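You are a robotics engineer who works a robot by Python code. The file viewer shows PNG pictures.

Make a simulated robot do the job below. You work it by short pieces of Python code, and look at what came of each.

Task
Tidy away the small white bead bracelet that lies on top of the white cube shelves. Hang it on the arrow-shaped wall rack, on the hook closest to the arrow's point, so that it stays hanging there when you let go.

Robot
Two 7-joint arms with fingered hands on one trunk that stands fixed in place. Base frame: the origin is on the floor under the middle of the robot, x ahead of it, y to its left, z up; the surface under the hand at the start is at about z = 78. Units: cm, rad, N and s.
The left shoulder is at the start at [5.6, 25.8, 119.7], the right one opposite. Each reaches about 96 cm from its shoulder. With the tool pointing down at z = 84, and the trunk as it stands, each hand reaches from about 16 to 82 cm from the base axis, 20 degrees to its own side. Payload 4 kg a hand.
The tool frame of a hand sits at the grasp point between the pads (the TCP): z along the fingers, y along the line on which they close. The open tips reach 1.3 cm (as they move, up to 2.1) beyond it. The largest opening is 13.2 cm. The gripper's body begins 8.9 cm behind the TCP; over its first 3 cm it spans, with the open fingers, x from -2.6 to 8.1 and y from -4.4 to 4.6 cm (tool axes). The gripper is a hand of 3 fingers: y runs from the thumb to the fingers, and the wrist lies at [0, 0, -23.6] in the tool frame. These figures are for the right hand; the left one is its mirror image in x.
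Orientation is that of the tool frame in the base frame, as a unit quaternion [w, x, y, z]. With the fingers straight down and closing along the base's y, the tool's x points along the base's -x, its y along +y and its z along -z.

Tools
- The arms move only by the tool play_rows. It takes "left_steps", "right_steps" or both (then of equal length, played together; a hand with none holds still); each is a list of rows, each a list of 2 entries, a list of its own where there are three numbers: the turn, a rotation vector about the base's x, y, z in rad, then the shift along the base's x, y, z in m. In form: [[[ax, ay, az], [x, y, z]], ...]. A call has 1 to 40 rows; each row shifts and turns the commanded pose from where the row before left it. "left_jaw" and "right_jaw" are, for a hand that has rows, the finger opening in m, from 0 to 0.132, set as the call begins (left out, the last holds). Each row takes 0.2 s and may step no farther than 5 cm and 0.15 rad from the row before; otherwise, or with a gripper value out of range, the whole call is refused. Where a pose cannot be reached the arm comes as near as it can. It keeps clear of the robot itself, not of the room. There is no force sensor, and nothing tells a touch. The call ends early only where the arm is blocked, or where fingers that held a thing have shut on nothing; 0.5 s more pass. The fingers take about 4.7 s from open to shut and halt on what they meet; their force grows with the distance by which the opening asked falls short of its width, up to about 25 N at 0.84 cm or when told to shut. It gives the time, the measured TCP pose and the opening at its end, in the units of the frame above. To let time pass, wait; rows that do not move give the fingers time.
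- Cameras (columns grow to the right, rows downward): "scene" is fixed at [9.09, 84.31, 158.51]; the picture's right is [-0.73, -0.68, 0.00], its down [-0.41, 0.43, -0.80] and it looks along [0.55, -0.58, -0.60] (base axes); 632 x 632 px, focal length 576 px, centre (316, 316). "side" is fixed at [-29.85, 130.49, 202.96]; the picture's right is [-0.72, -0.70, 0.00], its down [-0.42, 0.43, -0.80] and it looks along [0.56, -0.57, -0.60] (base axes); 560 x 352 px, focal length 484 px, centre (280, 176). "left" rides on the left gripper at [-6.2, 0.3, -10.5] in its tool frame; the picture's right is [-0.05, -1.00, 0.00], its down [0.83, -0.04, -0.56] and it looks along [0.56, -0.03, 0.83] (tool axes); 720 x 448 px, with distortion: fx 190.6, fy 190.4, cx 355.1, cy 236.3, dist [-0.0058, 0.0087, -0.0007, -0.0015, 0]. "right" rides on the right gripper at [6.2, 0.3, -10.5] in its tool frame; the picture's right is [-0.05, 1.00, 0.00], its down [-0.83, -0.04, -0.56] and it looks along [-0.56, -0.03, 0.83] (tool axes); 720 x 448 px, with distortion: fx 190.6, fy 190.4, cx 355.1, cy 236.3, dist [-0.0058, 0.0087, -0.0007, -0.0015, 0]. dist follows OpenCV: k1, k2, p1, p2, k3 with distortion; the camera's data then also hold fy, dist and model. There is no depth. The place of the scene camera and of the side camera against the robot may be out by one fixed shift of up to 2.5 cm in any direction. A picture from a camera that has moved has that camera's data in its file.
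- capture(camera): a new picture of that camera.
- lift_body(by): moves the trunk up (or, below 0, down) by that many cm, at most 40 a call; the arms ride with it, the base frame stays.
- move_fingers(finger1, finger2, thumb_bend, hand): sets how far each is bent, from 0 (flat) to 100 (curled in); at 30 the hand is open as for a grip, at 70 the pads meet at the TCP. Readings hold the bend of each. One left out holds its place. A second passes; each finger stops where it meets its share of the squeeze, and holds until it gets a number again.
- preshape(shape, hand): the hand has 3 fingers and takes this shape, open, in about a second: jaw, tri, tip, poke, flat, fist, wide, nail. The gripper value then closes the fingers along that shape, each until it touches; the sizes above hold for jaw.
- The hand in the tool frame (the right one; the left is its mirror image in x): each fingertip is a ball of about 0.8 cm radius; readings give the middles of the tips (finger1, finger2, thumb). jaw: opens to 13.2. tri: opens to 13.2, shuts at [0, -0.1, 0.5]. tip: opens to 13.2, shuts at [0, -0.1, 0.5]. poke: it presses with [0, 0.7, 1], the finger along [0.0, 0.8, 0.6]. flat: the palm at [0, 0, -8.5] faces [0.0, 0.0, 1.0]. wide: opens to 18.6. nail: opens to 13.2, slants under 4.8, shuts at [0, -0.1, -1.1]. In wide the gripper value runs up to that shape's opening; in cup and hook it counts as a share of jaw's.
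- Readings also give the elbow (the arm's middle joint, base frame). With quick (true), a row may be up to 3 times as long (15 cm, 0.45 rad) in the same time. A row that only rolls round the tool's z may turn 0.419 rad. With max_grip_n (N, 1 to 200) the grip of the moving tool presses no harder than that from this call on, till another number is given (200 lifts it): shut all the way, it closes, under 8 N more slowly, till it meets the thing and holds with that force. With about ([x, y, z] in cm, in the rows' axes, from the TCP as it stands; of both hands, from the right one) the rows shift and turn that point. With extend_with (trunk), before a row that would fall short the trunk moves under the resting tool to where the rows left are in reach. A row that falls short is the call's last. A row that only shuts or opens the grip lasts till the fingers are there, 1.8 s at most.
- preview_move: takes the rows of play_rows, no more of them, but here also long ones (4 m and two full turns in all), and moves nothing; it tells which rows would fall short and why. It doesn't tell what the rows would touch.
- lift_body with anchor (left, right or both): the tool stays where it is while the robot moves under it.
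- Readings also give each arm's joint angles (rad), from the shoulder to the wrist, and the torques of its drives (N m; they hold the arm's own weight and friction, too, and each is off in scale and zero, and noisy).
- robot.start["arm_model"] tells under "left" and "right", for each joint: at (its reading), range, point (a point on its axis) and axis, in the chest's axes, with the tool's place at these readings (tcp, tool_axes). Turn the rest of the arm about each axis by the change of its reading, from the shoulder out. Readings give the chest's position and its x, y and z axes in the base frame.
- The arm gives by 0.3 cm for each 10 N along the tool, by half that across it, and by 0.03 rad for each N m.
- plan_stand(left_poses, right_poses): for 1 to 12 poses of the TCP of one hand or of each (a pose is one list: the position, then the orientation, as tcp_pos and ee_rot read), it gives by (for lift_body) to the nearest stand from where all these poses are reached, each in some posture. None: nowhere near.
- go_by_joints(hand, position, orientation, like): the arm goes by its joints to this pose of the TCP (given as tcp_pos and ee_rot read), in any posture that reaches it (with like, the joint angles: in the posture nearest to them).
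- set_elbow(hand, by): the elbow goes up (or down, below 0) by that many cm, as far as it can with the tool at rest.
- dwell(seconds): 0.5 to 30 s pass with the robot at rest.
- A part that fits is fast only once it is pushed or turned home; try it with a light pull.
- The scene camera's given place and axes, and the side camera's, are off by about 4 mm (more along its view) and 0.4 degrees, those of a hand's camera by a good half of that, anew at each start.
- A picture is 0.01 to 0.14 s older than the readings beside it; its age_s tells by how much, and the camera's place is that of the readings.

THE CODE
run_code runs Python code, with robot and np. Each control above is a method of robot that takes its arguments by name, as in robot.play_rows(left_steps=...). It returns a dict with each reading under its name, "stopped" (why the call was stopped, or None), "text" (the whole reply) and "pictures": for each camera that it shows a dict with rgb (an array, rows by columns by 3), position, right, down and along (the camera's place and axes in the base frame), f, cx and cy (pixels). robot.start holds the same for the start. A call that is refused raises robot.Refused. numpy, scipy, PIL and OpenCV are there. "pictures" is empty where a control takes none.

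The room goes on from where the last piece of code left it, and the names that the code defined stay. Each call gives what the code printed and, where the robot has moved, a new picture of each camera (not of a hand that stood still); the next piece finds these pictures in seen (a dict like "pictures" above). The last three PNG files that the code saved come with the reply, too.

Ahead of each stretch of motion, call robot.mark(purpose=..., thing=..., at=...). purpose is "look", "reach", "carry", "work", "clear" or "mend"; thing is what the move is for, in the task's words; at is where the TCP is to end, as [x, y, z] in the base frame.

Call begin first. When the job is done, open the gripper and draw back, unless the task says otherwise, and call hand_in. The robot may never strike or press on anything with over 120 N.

Request:
begin()

```text
The code runs in /workdir/runs/start0.
t: 0.0
left_tcp_pos: [34.16, 45.06, 128.49]
left_ee_rot: [0.0, 0.0, 1.0, -0.001]
left_width: 13.2
left_shape: jaw
left_bend: [30.0, 30.0, 30.0]
left_fingertips: [[-1.29, 7.45, 0.49], [1.23, 7.47, 0.57], [-0.02, -7.46, 0.38]]
left_joint angles: [0.565, 2.084, 0.073, 1.74, -0.974, 1.967, -1.372]
left_joint torques: [4.63, 12.93, 8.12, -4.73, 0.8, 0.06, 0.15]
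left_elbow: [1.42, 55.2, 136.37]
right_tcp_pos: [48.74, 5.66, 127.58]
right_ee_rot: [-0.001, 0.0, 1.0, -0.001]
right_width: 13.21
right_shape: jaw
right_bend: [30.0, 30.0, 30.0]
right_fingertips: [[1.17, 7.35, 0.49], [-1.23, 7.32, 0.53], [-0.02, -7.56, 0.38]]
right_joint angles: [2.126, 0.119, -1.197, 1.443, 1.967, -2.011, -0.079]
right_joint torques: [21.22, 4.7, 7.04, -2.97, -1.12, 0.14, 0.14]
right_elbow: [36.6, -26.78, 134.34]
trunk travel left (down, up): [-22.9, 23.2]
chest position: [2.05, 0.28, 120.07]
chest axes: [[0.9899, -0.0003, -0.1417], [0.0, 1.0, -0.0021], [0.1417, 0.002, 0.9899]]
at 0 s; pictures: scene, right, left, side
```

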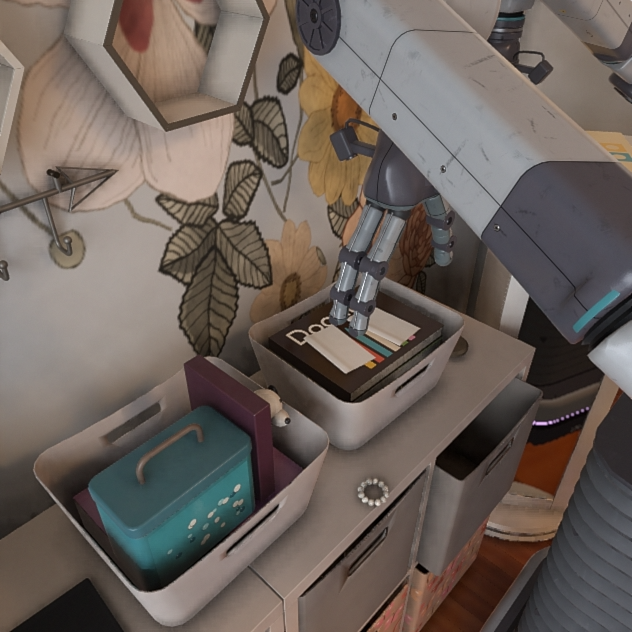

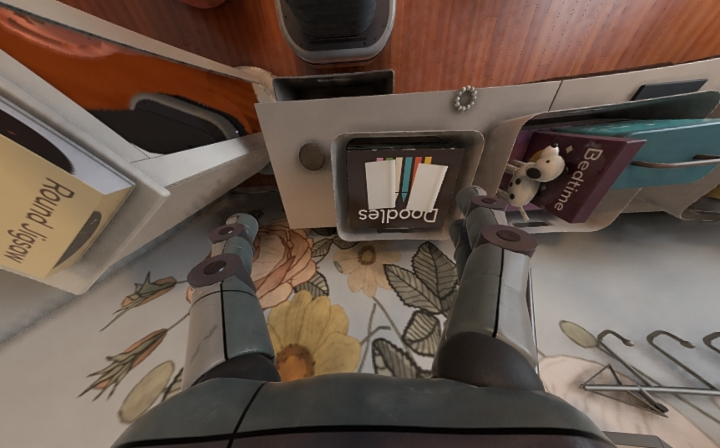

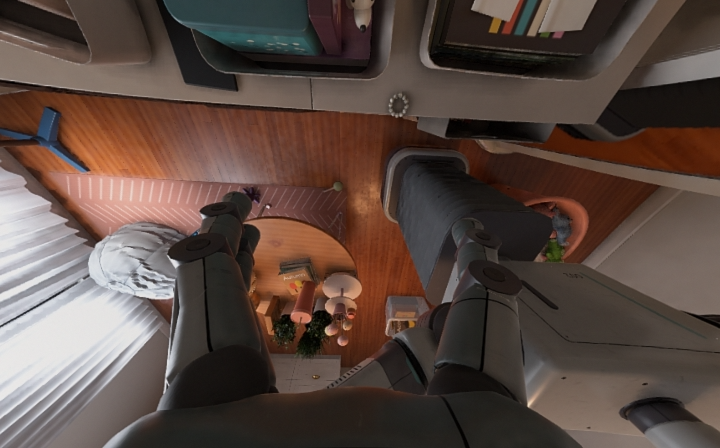

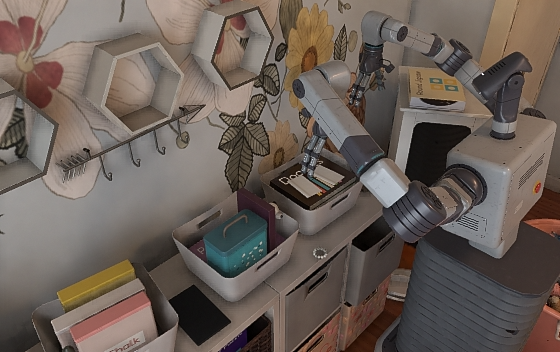

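```python
from PIL import Image
import cv2
P=robot.start['pictures']
for k,v in P.items():
    print(k,{a:(b if a!='rgb' else b.shape) for a,b in v.items()})
print(robot.start['arm_model'])
def crop(p,box,s,name):
    im=Image.fromarray(p['rgb'] if isinstance(p,dict) else p).crop(box); im=im.resize((int(im.width*s),int(im.height*s)),Image.BICUBIC); im.save(name)
crop(P['scene'],(0,140,140,300),6,'a.png')
crop(P['side'],(40,85,220,200),6,'b.png')
crop(P['right'],(560,300,720,448),6,'c.png')
```

```text
scene {'position': array([  9.09,  84.31, 158.51]), 'right': array([-0.7288, -0.6848,  0.    ]), 'down': array([-0.4084,  0.4346, -0.8027]), 'along': array([ 0.5496, -0.585 , -0.5964]), 'f': 576.4, 'cx': 316.0, 'cy': 316.0, 'age_s': 0.063, 'rgb': (632, 632, 3)}
right {'position': array([ 42.6 ,   5.94, 137.99]), 'right': array([ 0.0511,  0.9987, -0.002 ]), 'down': array([ 0.8318, -0.0415,  0.5535]), 'along': array([ 0.5527, -0.03  , -0.8329]), 'f': 190.6, 'cx': 355.1, 'cy': 236.3, 'fy': 190.4, 'dist': array([-0.0058,  0.0087, -0.0007, -0.0015,  0.    ]), 'model': 'radial', 'age_s': 0.089, 'rgb': (448, 720, 3)}
left {'position': array([ 40.4 ,  45.36, 139.03]), 'right': array([ 5.220e-02, -9.986e-01, -9.000e-04]), 'down': array([-0.8304, -0.0439,  0.5554]), 'along': array([-0.5547, -0.0282, -0.8316]), 'f': 190.6, 'cx': 355.1, 'cy': 236.3, 'fy': 190.4, 'dist': array([-0.0058,  0.0087, -0.0007, -0.0015,  0.    ]), 'model': 'radial', 'age_s': 0.093, 'rgb': (448, 720, 3)}
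side {'position': array([-29.85, 130.49, 202.96]), 'right': array([-0.7163, -0.6978,  0.    ]), 'down': array([-0.4209,  0.4321, -0.7975]), 'along': array([ 0.5565, -0.5713, -0.6033]), 'f': 483.6, 'cx': 280.0, 'cy': 176.0, 'age_s': 0.072, 'rgb': (352, 560, 3)}
{'left': {'at': [0.56514, 2.08392, 0.07365, 1.74027, -0.9732, 1.96768, -1.37165], 'range': [[-1.15192, 2.96706], [-0.40143, 2.56563], [-2.56563, 2.56563], [0.03491, 2.51327], [-2.86234, 2.86234], [-2.00713, 2.00713], [-3.00197, 3.00197]], 'point': [[3.62, 18.22, 0.09], [3.61, 25.57, 0.1], [0.92, 34.44, 4.34], [-2.83, 55.01, 16.08], [6.78, 55.51, 23.79], [26.76, 44.48, 36.54], [27.55, 44.5, 31.1]], 'axis': [[0.0003, -1.0, -0.002], [0.8429, -0.0009, 0.5381], [0.2644, -0.8703, -0.4155], [0.5294, 0.4911, -0.6917], [-0.8391, 0.1834, -0.5121], [0.1949, 0.9803, 0.0317], [-0.144, -0.0034, 0.9896]], 'slides': [False, False, False, False, False, False, False], 'tcp': [30.16, 44.56, 13.16], 'tool_axes': [[-0.9896, -0.0005, -0.144], [-0.001, 1.0, 0.0033], [0.144, 0.0034, -0.9896]]}, 'right': {'at': [2.12668, 0.11921, -1.19782, 1.44286, 1.96646, -2.00992, -0.07837], 'range': [[-1.15192, 2.96706], [-0.40143, 2.56563], [-2.56563, 2.56563], [0.03491, 2.51327], [-2.86234, 2.86234], [-2.00713, 2.00713], [-3.00197, 3.00197]], 'point': [[3.63, -18.71, 0.01], [3.63, -26.07, 0.0], [12.21, -27.29, 5.36], [31.91, -27.22, 19.04], [34.68, -17.23, 25.7], [41.33, 5.08, 37.61], [42.12, 5.1, 32.17]], 'axis': [[0.0003, -1.0, -0.002], [0.5303, 0.0019, -0.8478], [0.8419, -0.1197, 0.5263], [-0.5304, -0.3635, 0.7658], [0.0086, 0.9011, 0.4336], [0.9866, -0.0782, 0.143], [0.1437, 0.003, -0.9896]], 'slides': [False, False, False, False, False, False, False], 'tcp': [44.72, 5.15, 14.22], 'tool_axes': [[-0.9896, 0.0, -0.1437], [-0.0004, 1.0, 0.003], [0.1437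, 0.003, -0.9896]]}}
at 0 s; pictures: a.png, b.png, c.png
```

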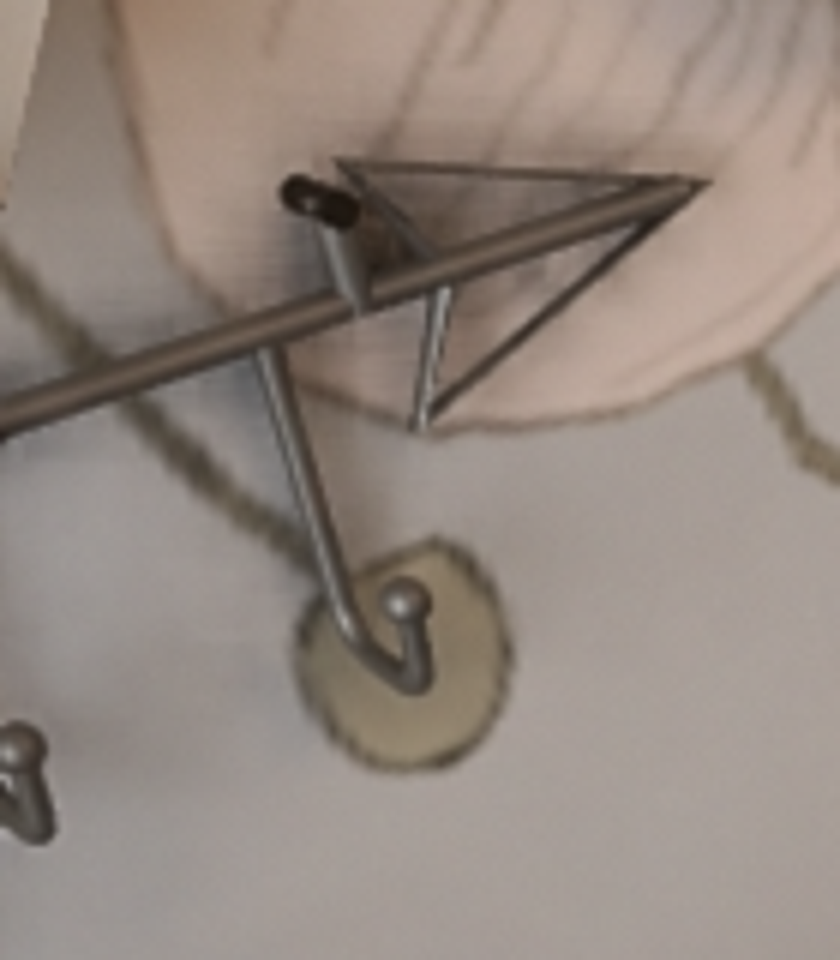

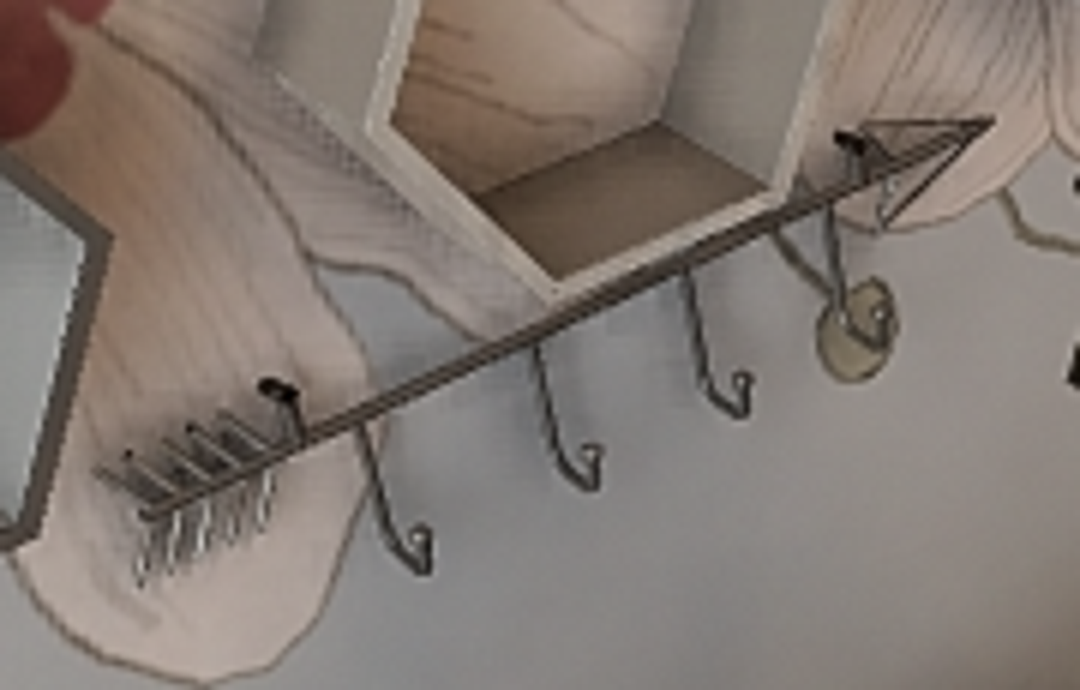

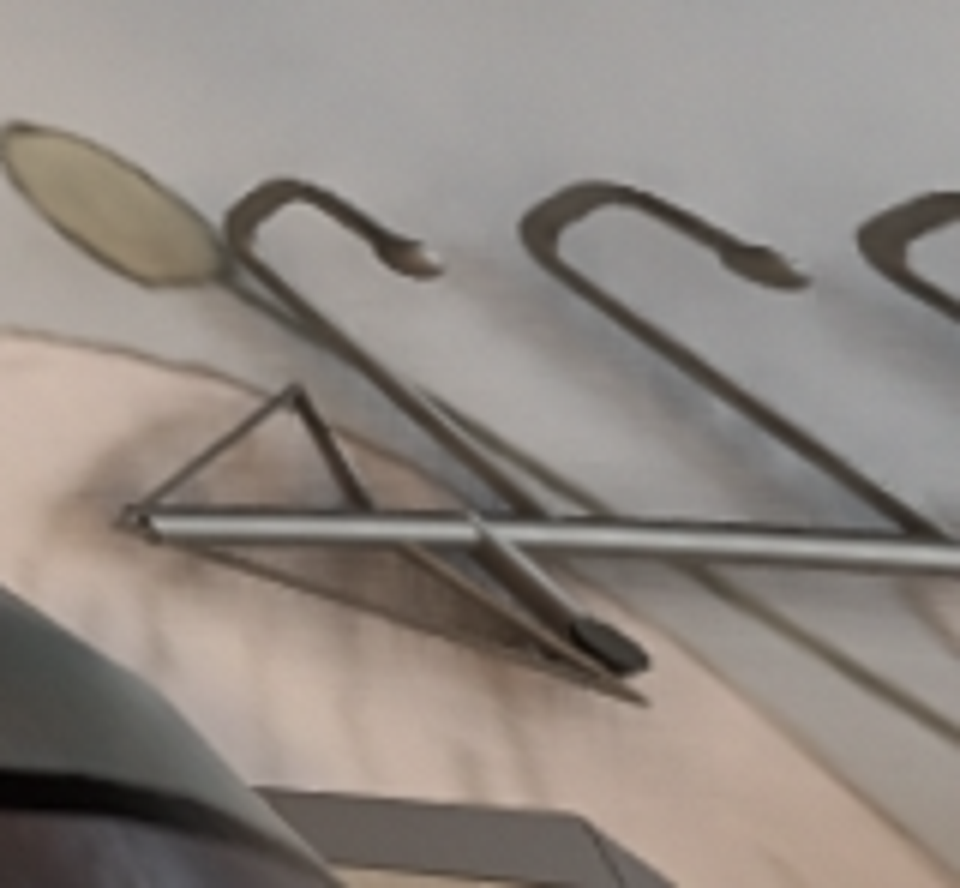

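```python
crop(P['scene'],(345,465,405,525),12,'a.png')
crop(P['left'],(378,85,418,125),18,'b.png')
crop(P['right'],(446,78,486,118),18,'c.png')
def ray(p,u,v):
    if 'dist' in p:
        K=np.array([[p['f'],0,p['cx']],[0,p['fy'],p['cy']],[0,0,1.]])
        x,y=cv2.undistortPointsIter(np.array([[[u,v]]],float),K,np.array(p['dist']),None,None,(3,100,1e-9))[0,0]
    else: x,y=(u-p['cx'])/p['f'],(v-p['cy'])/p['f']
    d=p['along']+x*p['right']+y*p['down']
    return np.array(p['position']),d/np.linalg.norm(d)
def proj(p,X):
    X=np.atleast_2d(X)-p['position']
    c=np.stack([X@p['right'],X@p['down'],X@p['along']],1)
    K=np.array([[p['f'],0,p['cx']],[0,p.get('fy',p['f']),p['cy']],[0,0,1.]])
    return cv2.projectPoints(c,np.zeros(3),np.zeros(3),K,np.array(p.get('dist',np.zeros(5)),float))[0][:,0]
def tri(*obs):
    A=np.zeros((3,3));b=np.zeros(3);rs=[ray(*o) for o in obs]
    for o,d in rs:
        M=np.eye(3)-np.outer(d,d);A+=M;b+=M@o
    X=np.linalg.solve(A,b)
    return X.round(2),[round(float(np.linalg.norm(np.cross(X-o,d))),2) for o,d in rs]
def onz(p,u,v,z):
    o,d=ray(p,u,v);return (o+d*(z-o[2])/d[2]).round(2)
print('ring',tri((P['left'],398,104.5),(P['right'],466,98)))
print('ring',tri((P['left'],398,104.5),(P['right'],466,98),(P['scene'],373,492),(P['side'],319.5,253.5)))
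print('ball',tri((P['scene'],405/6,140+600/6),(P['right'],560+408/6,300+257/6)))
print('ball',tri((P['scene'],405/6,140+600/6),(P['right'],560+408/6,300+257/6),(P['side'],40+881/6,85+311/6)))
print('arrowtip',tri((P['scene'],708/6,140+183/6),(P['right'],560+118/6,300+520/6),(P['side'],40+995/6,85+121/6)))
print('stemtop',tri((P['scene'],265/6,140+338/6),(P['right'],560+545/6,300+532/6),(P['side'],40+828/6,85+195/6)))
```

```text
ring (array([41.79, 34.16, 78.12]), [0.2, 0.2])
ring (array([42.45, 34.59, 78.29]), [0.6, 0.98, 0.31, 1.24])
ball (array([ 83.17,  56.22, 118.42]), [0.43, 0.43])
ball (array([ 83.63,  56.48, 118.44]), [0.42, 0.67, 0.57])
arrowtip (array([ 87.6 ,  44.83, 124.05]), [0.5, 0.53, 0.49])
stemtop (array([ 87.75,  56.27, 123.85]), [0.3, 0.53, 0.48])
at 0 s; pictures: a.png, b.png, c.png
```

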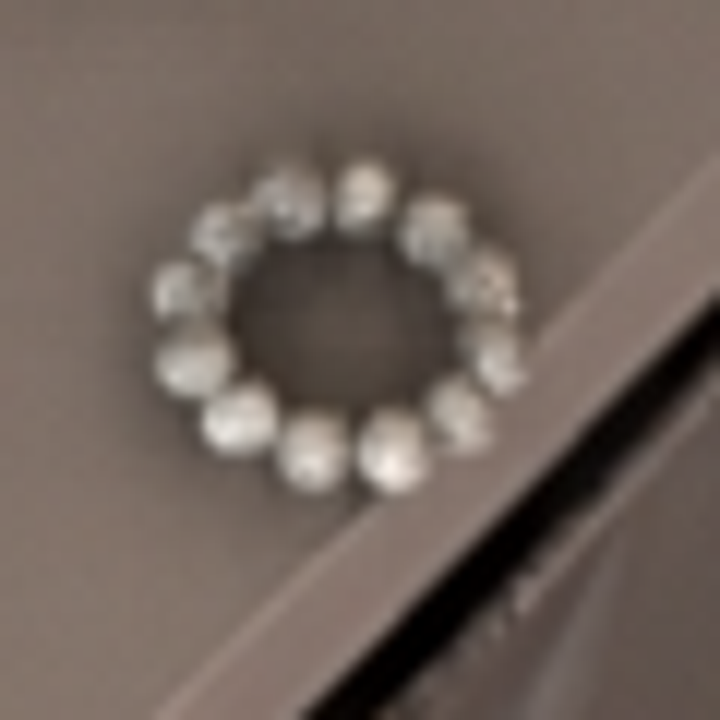

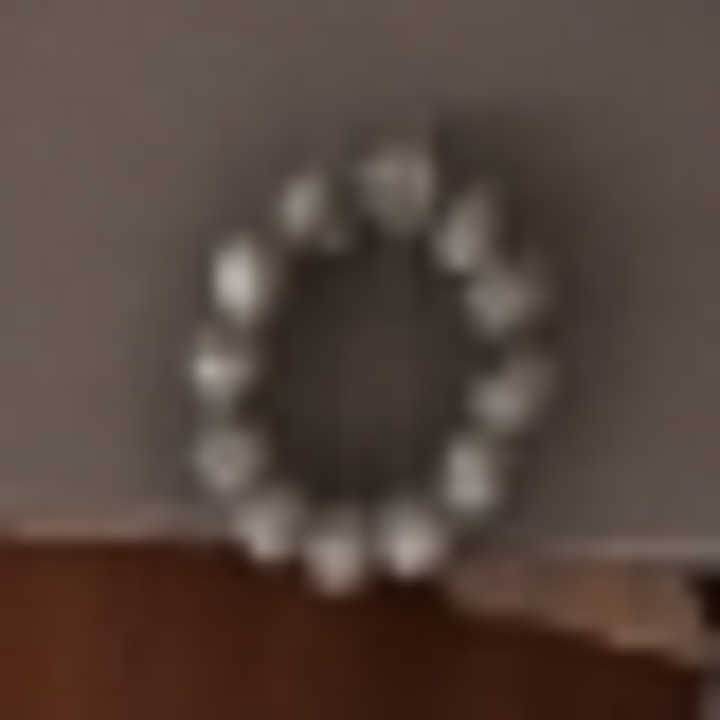

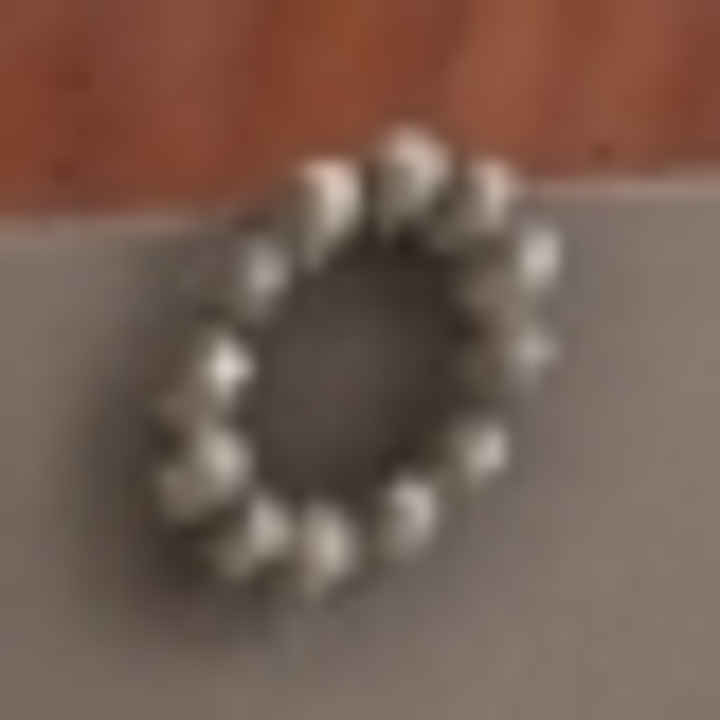

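```python
crop(P['scene'],(200,280,500,560),3.5,'a.png')
crop(P['left'],(260,0,560,150),4,'b.png')
crop(P['right'],(320,60,620,260),4,'c.png')
```

```text
at 0 s; pictures: a.png, b.png, c.png
```

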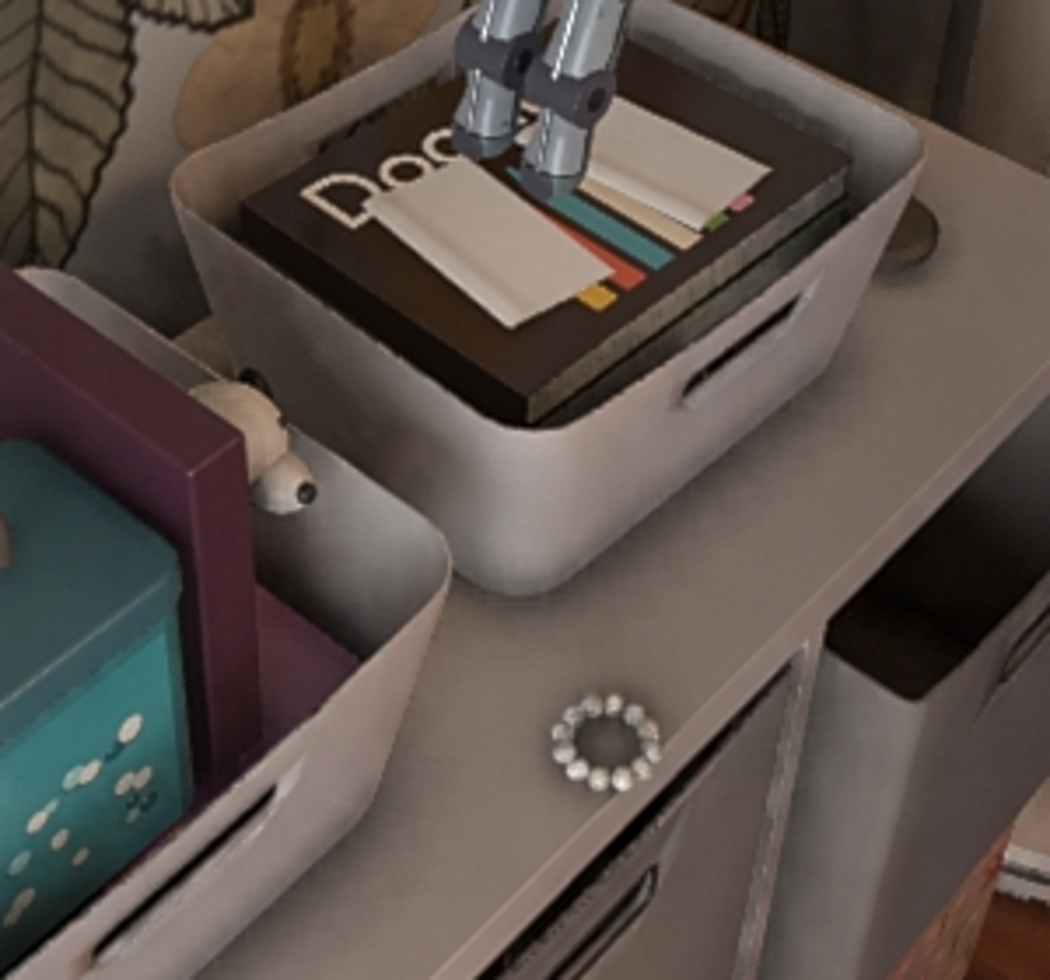

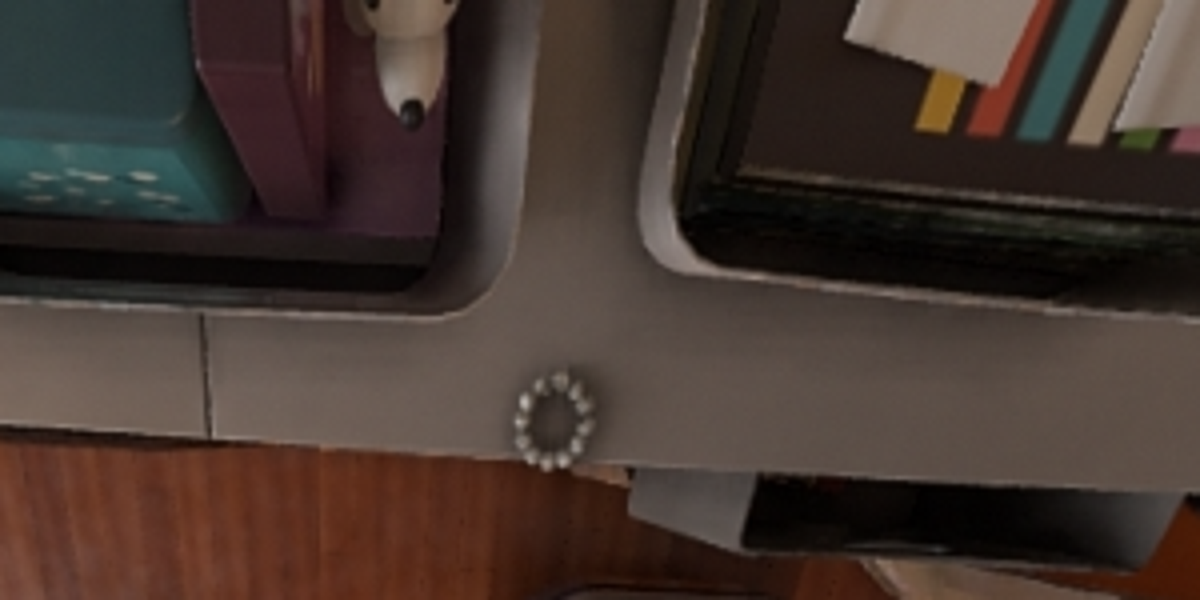

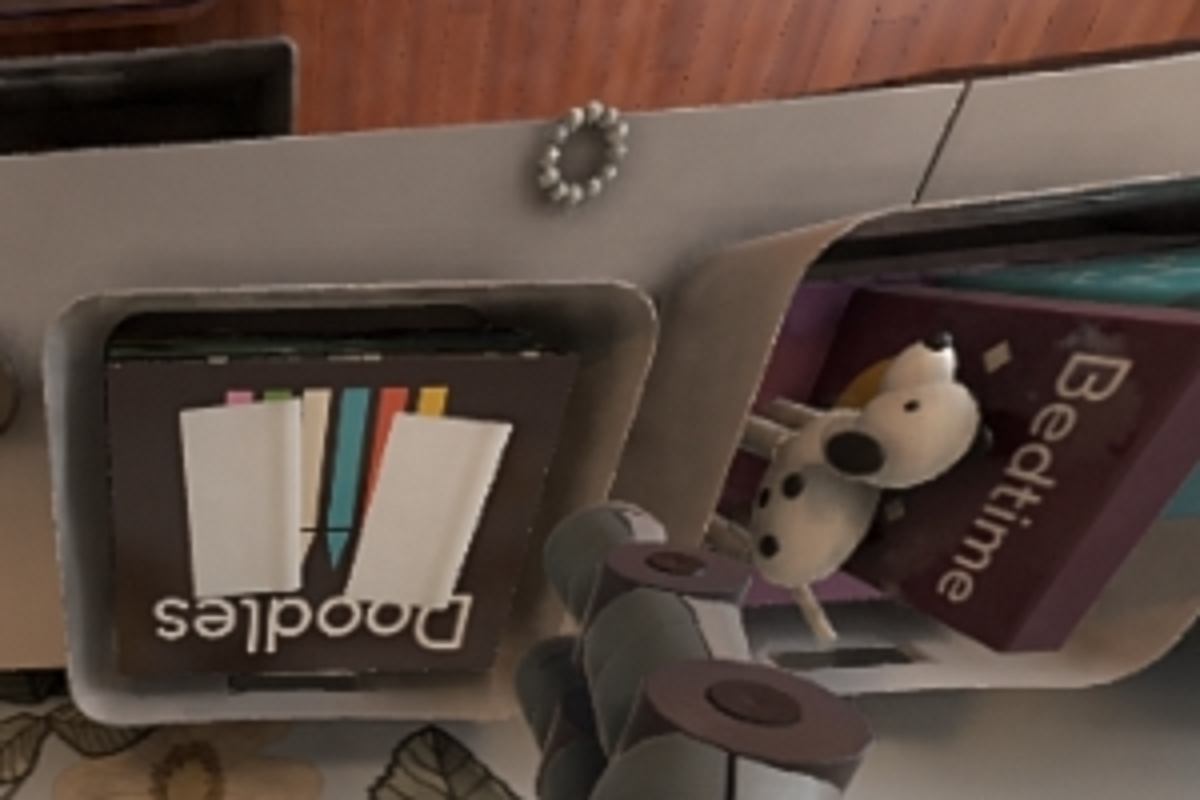

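```python
L=lambda u,v:(P['left'],260+u/4-.5,v/4-.5)
Rr=lambda u,v:(P['right'],320+u/4-.5,60+v/4-.5)
S=lambda u,v:(P['scene'],200+u/3.5-.5,280+v/3.5-.5)
print('ring',tri(L(554,420),Rr(583,153)))
print('seam front',tri(L(211,438),Rr(969,83)), tri(L(211,438),Rr(969,83),(P['scene'],283,598)))
print('nose',tri(L(412,113),Rr(938,341)),tri(L(412,113),Rr(938,341),S(305,492)))
print('card corner',tri(L(846,38),Rr(513,424)),tri(L(846,38),Rr(513,424),S(511,328)))
print('left basket corner',tri(L(490,295),Rr(850,225)),tri(L(490,295),Rr(850,225),S(450,555)))
print('right basket corner',tri(L(690,250),Rr(650,300)),tri(L(690,250),Rr(650,300),S(535,428)))
print('book top',tri(L(197,62),S(192,472)))
for u in (0,200,420): print('rimL',onz(*L(u,{0:300,200:310,420:318}[u]),92))
print('edge',onz(*L(211,438),77.6),onz(*L(500,459),77.6),onz(*L(1100,490),77.6))
# hex
print('hex1 low',tri((P['scene'],166,131),(P['side'],231,90)))
for nm,u,v in [('hex1 low',231,90),('hex1 r',264,73),('hex1 left',211,62),('hex2 low',132.5,134),('hex2 r',169,118),('hex2 rr',183,75)]:
    o,d=ray(P['side'],u,v)
    print(nm,[(o+d*(x-o[0])/d[0]).round(1) for x in (78,80)])
o,d=ray(P['side'],40+657/6,85+122/6);print('hex2 back corner',(o+d*(89-o[0])/d[0]).round(1))
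o,d=ray(P['side'],40+770/6,85+190/6);print('hex2 front corner',[(o+d*(x-o[0])/d[0]).round(1) for x in (76,78,80)])
# hook profile in plane y=56.2
for u,v in [(545,532),(400,400),(245,262),(237,225),(285,190),(330,208),(380,240),(408,257)]:
    o,d=ray(P['right'],560+u/6-.5,300+v/6-.5);print('R',(o+d*(56.2-o[1])/d[1]).round(2))
for u,v in [(265,338),(345,615),(375,660),(412,682),(418,660),(412,630),(405,600)]:
    o,d=ray(P['scene'],u/6-.5,140+v/6-.5);print('S',(o+d*(56.2-o[1])/d[1]).round(2))
for u,v in [(155,330),(525,330),(340,160),(345,492)]: print(onz(P['scene'],345+u/12-.5,465+v/12-.5,78.3))
crop(P['side'],(0,0,300,220),4,'a.png')
crop(P['scene'],(300,90,480,350),4,'b.png')
```

```text
ring (array([41.76, 34.1 , 77.82]), [0.24, 0.24])
seam front (array([39.7 , 56.93, 77.08]), [0.09, 0.09]) (array([40.13, 56.85, 77.74]), [0.34, 0.62, 0.93])
nose (array([50.61, 44.74, 96.58]), [0.15, 0.15]) (array([50.94, 44.9 , 96.76]), [0.27, 0.55, 0.8])
card corner (array([54.65, 26.98, 91.73]), [0.13, 0.13]) (array([54.97, 27.16, 91.74]), [0.26, 0.46, 0.69])
left basket corner (array([45.78, 40.71, 93.37]), [0.3, 0.3]) (array([46.18, 40.96, 93.46]), [0.25, 0.75, 0.93])
right basket corner (array([48.13, 31.99, 93.29]), [0.09, 0.09]) (array([48.61, 32.34, 93.1 ]), [0.67, 0.4, 1.05])
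book top (array([ 49.94,  51.77, 104.22]), [0.43, 0.43])
rimL [44.77 63.65 92.  ]
rimL [44.96 54.28 92.  ]
rimL [45.24 43.82 92.  ]
edge [39.79 56.84 77.6 ] [39.66 37.35 77.6 ] [39.87 -4.24 77.6 ]
hex1 low (array([ 80.82,  39.49, 130.49]), [0.21, 0.21])
hex1 low [array([ 78. ,  42. , 132.3]), array([ 80. ,  40.4, 130.9])]
hex1 r [array([ 78. ,  27.4, 133.2]), array([ 80. ,  25.5, 131.9])]
hex1 left [array([ 78. ,  48.9, 143.9]), array([ 80. ,  47.4, 142.8])]
hex2 low [array([ 78. ,  77.9, 132. ]), array([ 80. ,  76.9, 130.7])]
hex2 r [array([ 78. ,  65.8, 132. ]), array([ 80. ,  64.6, 130.7])]
hex2 rr [array([ 78. ,  59.1, 143.2]), array([ 80. ,  57.8, 142.1])]
hex2 back corner [ 89.   65.1 131.7]
hex2 front corner [array([ 76. ,  67.1, 133.8]), array([ 78. ,  65.9, 132.5]), array([ 80. ,  64.7, 131.2])]
R [ 87.31  56.2  123.39]
R [ 87.19  56.2  120.24]
R [ 87.22  56.2  116.09]
R [ 86.28  56.2  115.3 ]
R [ 83.92  56.2  115.34]
R [ 83.34  56.2  116.25]
R [ 83.09  56.2  117.39]
R [ 82.93  56.2  117.98]
S [ 87.27  56.2  124.25]
S [ 87.53  56.2  116.88]
S [ 86.49  56.2  116.03]
S [ 84.58  56.2  116.18]
S [ 83.81  56.2  117.09]
S [ 83.65  56.2  117.97]
S [ 83.54  56.2  118.81]
[44.6  36.51 78.3 ]
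[40.88 33.02 78.3 ]
[44.53 32.53 78.3 ]
[41.06 36.75 78.3 ]
at 0 s; pictures: a.png, b.png
```

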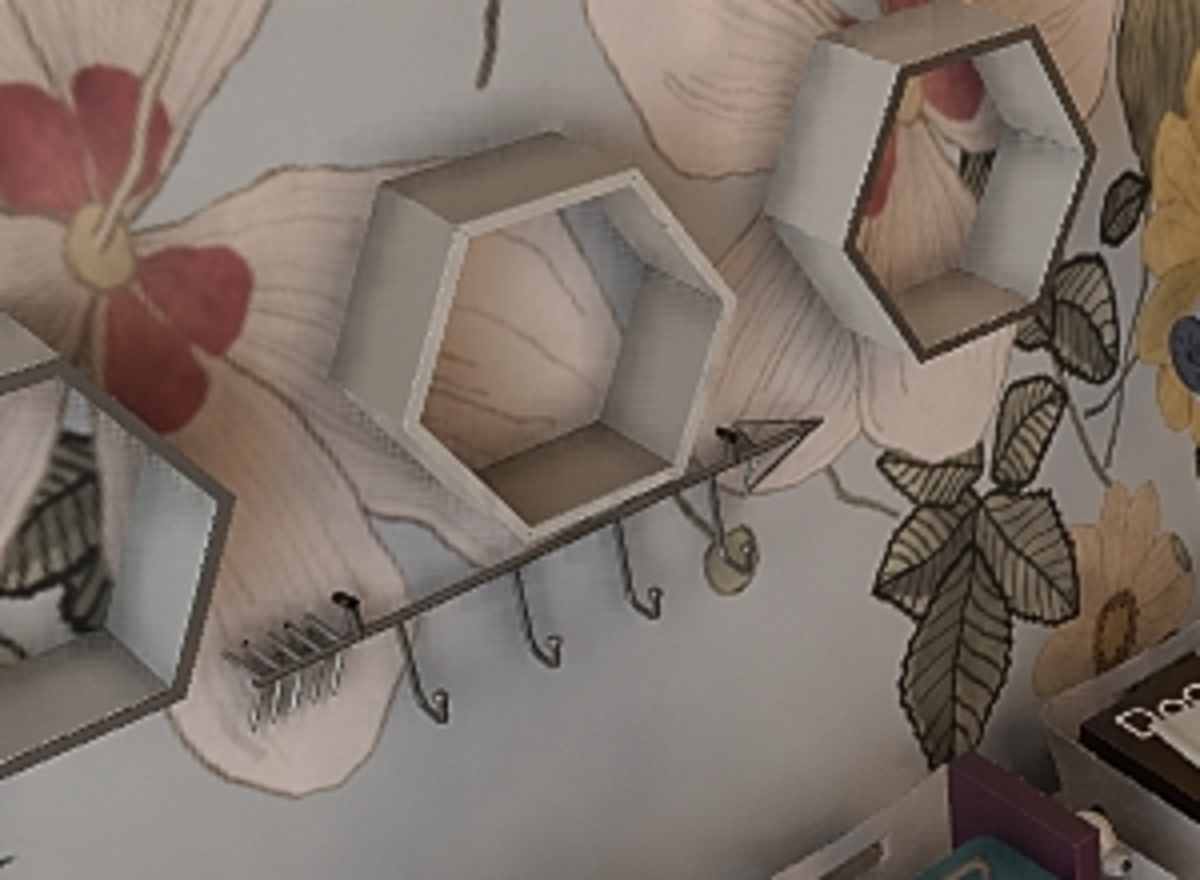

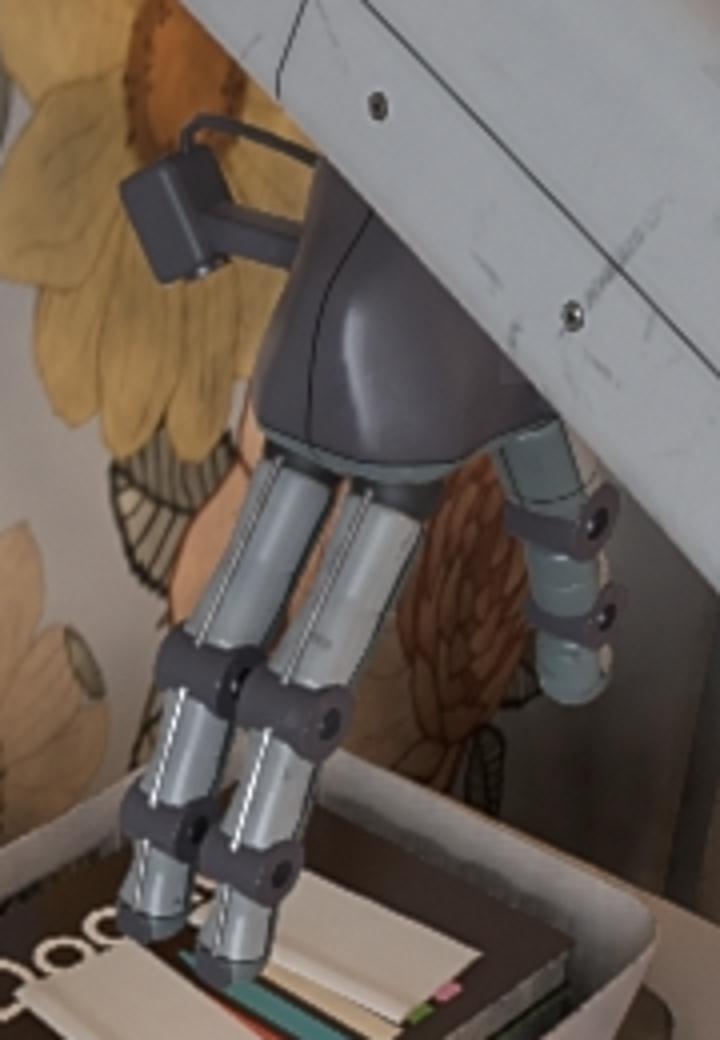

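```python
from scipy.spatial.transform import Rotation as Rot
def q2R(q): return Rot.from_quat([q[1],q[2],q[3],q[0]])
def R2q(R):
    q=R.as_quat();return [float(q[3]),float(q[0]),float(q[1]),float(q[2])]
def prof(n,ramp=0.25):
    t=(np.arange(n)+.5)/n; v=np.minimum(1,np.minimum(t,1-t)/ramp); s=np.r_[0,np.cumsum(v)]; return s/s[-1]
def line_rows(dp,rv,n,ramp=0.25):
    return [[(np.array(rv,float)*d).tolist(),(np.array(dp,float)*d/100).tolist()] for d in np.diff(prof(n,ramp))]
st=robot.start
p0=np.array(st['left_tcp_pos']);R0=q2R(st['left_ee_rot'])
Rg=q2R([0,1,0,0])
Rh=Rot.from_rotvec([0,-np.radians(50),0])*Rg
print(Rh.as_matrix().round(2))
print(robot.plan_stand(left_poses=[[41.8,34.1,78.7]+R2q(Rg),[83.7,56.2,115.3]+R2q(Rh),[80,56.2,121]+R2q(Rh),[83.5,56.2,118]+R2q(Rh)])['text'])
rows=line_rows(np.array([40.8,34.0,97])-p0,[0,0,np.pi],27,0.2)
pv=rows+[[[0,0,0],[0.01,0,-0.183]],[[0,0,0],[-0.01,0,0.2]],[[0,-0.3,0],[0.05,0.05,0.15]],[[0,-0.573,0],[0.342,0.172,0.07]],[[0,0,0],[0.035,0,-0.03]],[[0,0,0],[0.003,0,-0.025]]]
print(robot.preview_move(left_steps=pv)['text'])
```

```text
[[ 0.64  0.    0.77]
 [ 0.   -1.    0.  ]
 [ 0.77  0.   -0.64]]
by: -10.0
every row is in reach
left fingertips at the last pose, as now bent (base frame): [[83.3, 48.7, 114.1], [84.9, 48.7, 115.9], [84.0, 63.6, 115.1]]
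at 0 s; pictures: scene, side
```

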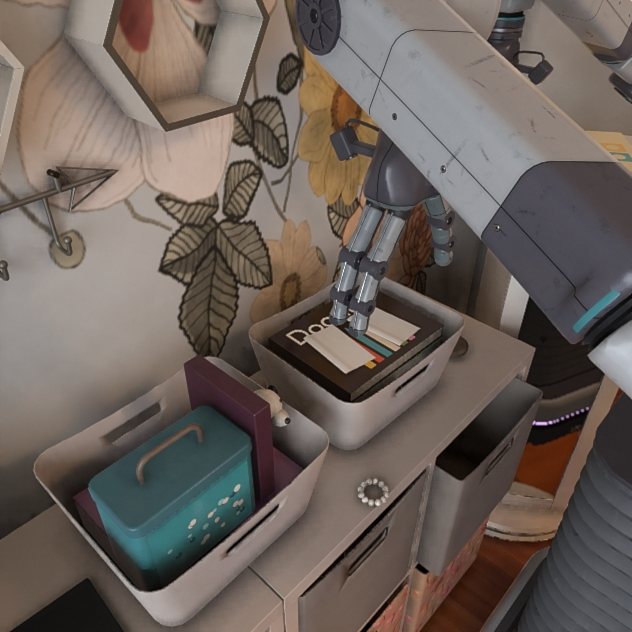

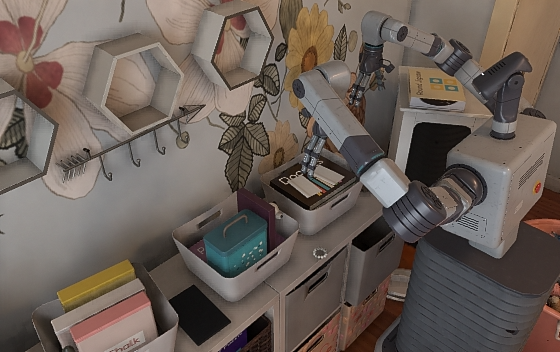

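```python
for ps in [[41.8,34.1,78.7]+R2q(Rg),[83.7,56.2,115.3]+R2q(Rh),[80,56.2,121]+R2q(Rh),[83.5,56.2,118]+R2q(Rh)]:
    print(ps[:3],robot.plan_stand(left_poses=[ps])['text'])
for ex in (0.01,0.02,0.03,0.05):
    print(ex,robot.preview_move(left_steps=pv+[[[0,0,0],[ex,0,0]]])['text'])
print(robot.preview_move(left_steps=rows+[[[0,0,0],[0.01,0,-0.2]]])['text'])
```

```text
[41.8, 34.1, 78.7] by: 0.0
[83.7, 56.2, 115.3] by: -10.0
[80, 56.2, 121] by: 0.0
[83.5, 56.2, 118] by: 0.0
0.01 every row is in reach
left fingertips at the last pose, as now bent (base frame): [[84.3, 48.7, 114.1], [85.9, 48.7, 115.9], [85.0, 63.6, 115.1]]
0.02 every row is in reach
left fingertips at the last pose, as now bent (base frame): [[85.3, 48.7, 114.1], [86.9, 48.7, 115.9], [86.0, 63.6, 115.1]]
0.03 every row is in reach
left fingertips at the last pose, as now bent (base frame): [[86.3, 48.7, 114.1], [87.9, 48.7, 115.9], [87.0, 63.6, 115.1]]
0.05 left hand would fall short: row 34 (row 34: joint 1, 2 at its end (1 is at the shoulder); short by 1.0 cm and 0.0 rad; another posture of the arm reaches the last pose; with extend_with the robot looks for a place from which the rows are in reach)
left fingertips at the last pose, as now bent (base frame): [[88.3, 48.7, 114.1], [89.9, 48.7, 115.9], [89.0, 63.6, 115.1]]
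every row is in reach
left fingertips at the last pose, as now bent (base frame): [[40.5, 26.5, 76.6], [42.9, 26.5, 76.6], [41.7, 41.4, 76.7]]
at 0 s; pictures: scene, side
```

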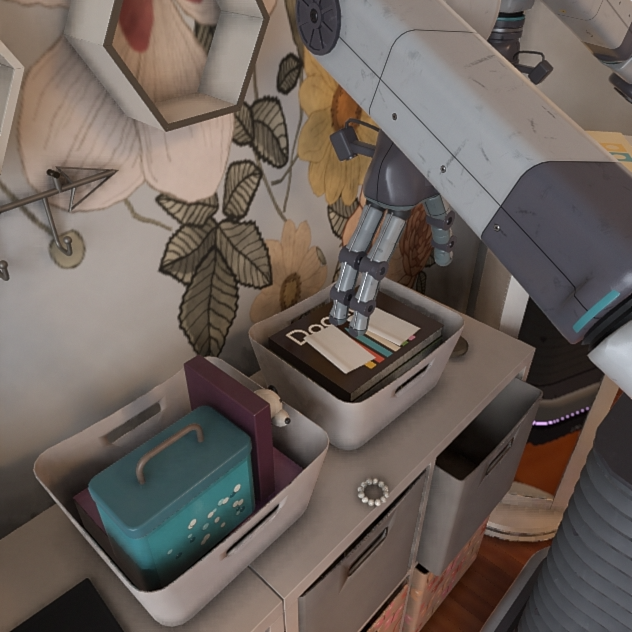

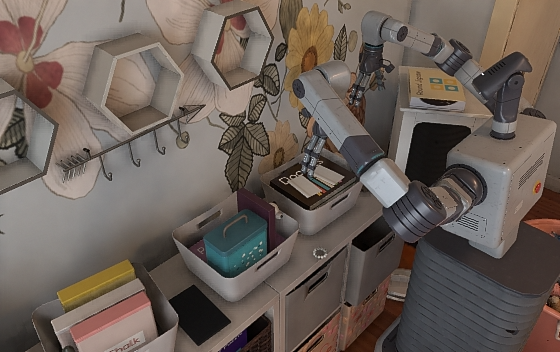

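```python
robot.mark(purpose="reach",thing="small white bead bracelet",at=[41.8,34.1,78.8])
cmd=np.array([41.0,34.0,96.0])
r=robot.play_rows(left_steps=line_rows(cmd-p0,[0,0,np.pi],27,0.2),left_jaw=0.072)
print(r['text']); print(r['pictures'].keys())
```

```text
t: 6.6
left_tcp_pos: [40.91, 34.01, 96.18]
left_ee_rot: [0.0, 1.0, -0.002, -0.002]
left_width: 7.12
left_shape: jaw
left_bend: [48.0, 48.0, 48.0]
left_fingertips: [[-1.19, 4.37, 0.51], [1.2, 4.43, 0.52], [0.03, -4.46, 0.43]]
left_joint angles: [-0.126, 2.314, -0.047, 2.126, -1.052, 0.935, 2.032]
left_joint torques: [10.68, 10.2, 6.97, -4.07, 0.81, 0.18, 0.14]
left_elbow: [14.49, 50.95, 140.69]
right_tcp_pos: [48.73, 5.65, 127.58]
right_ee_rot: [-0.001, 0.0, 1.0, -0.001]
right_width: 13.21
right_shape: jaw
right_bend: [30.0, 30.0, 30.0]
right_fingertips: [[1.17, 7.35, 0.49], [-1.23, 7.32, 0.53], [-0.02, -7.56, 0.38]]
right_joint angles: [2.128, 0.117, -1.197, 1.442, 1.967, -2.012, -0.077]
right_joint torques: [21.36, 5.26, 6.96, -2.75, -1.17, 0.14, 0.13]
right_elbow: [36.6, -26.78, 134.34]
left joints allow a turn about the tool's z of: [5.061, -1.047]
trunk travel left (down, up): [-22.9, 23.2]
chest position: [2.08, 0.3, 120.16]
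chest axes: [[0.9898, -0.0002, -0.1423], [0.0, 1.0, -0.0016], [0.1423, 0.0016, 0.9898]]
dict_keys([])
at 7 s; pictures: scene, left, side
```

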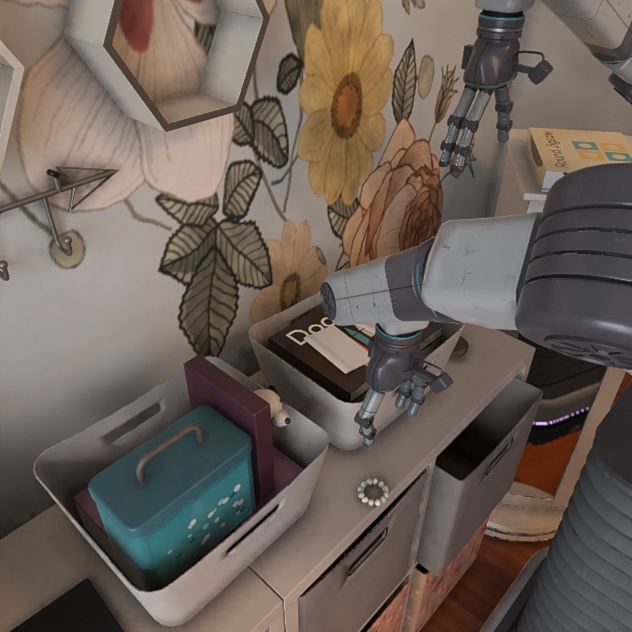

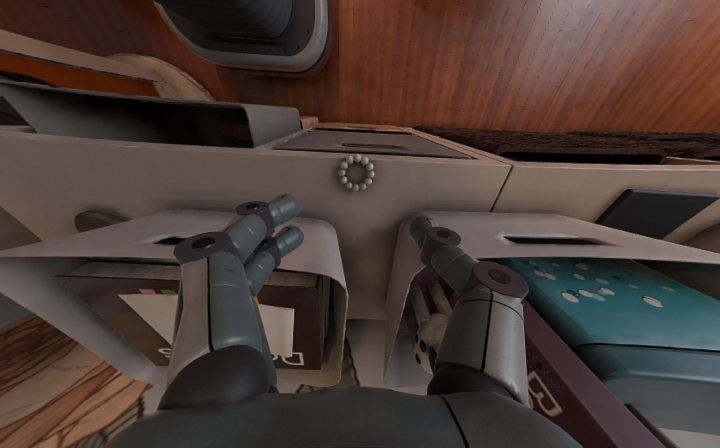

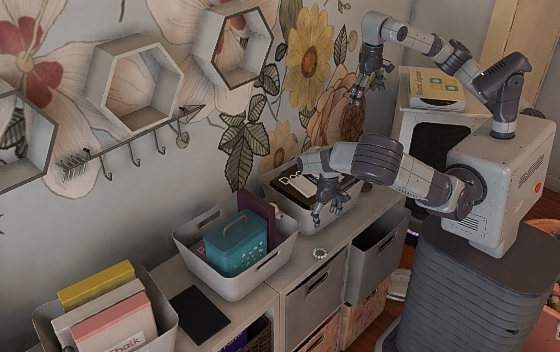

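```python
V1=dict(seen)
crop(V1['left'],(326,143,386,203),15,'a.png')
crop(V1['left'],(240,170,540,400),4,'b.png')
crop(V1['scene'],(300,250,480,520),4,'c.png')
print({a:b for a,b in V1['left'].items() if a!='rgb'})
print(tri(L(554,420),Rr(583,153),(V1['left'],356.3,173.3)))
```

```text
{'position': array([ 34.76,  33.54, 106.66]), 'right': array([-0.0464,  0.9989, -0.0013]), 'down': array([0.8339, 0.0394, 0.5505]), 'along': array([ 0.55  ,  0.0245, -0.8348]), 'f': 190.6, 'cx': 355.1, 'cy': 236.3, 'fy': 190.4, 'dist': array([-0.0058,  0.0087, -0.0007, -0.0015,  0.    ]), 'model': 'radial', 'age_s': 0.089}
(array([41.96, 34.04, 78.37]), [0.18, 0.46, 0.41])
at 7 s; pictures: a.png, b.png, c.png
```

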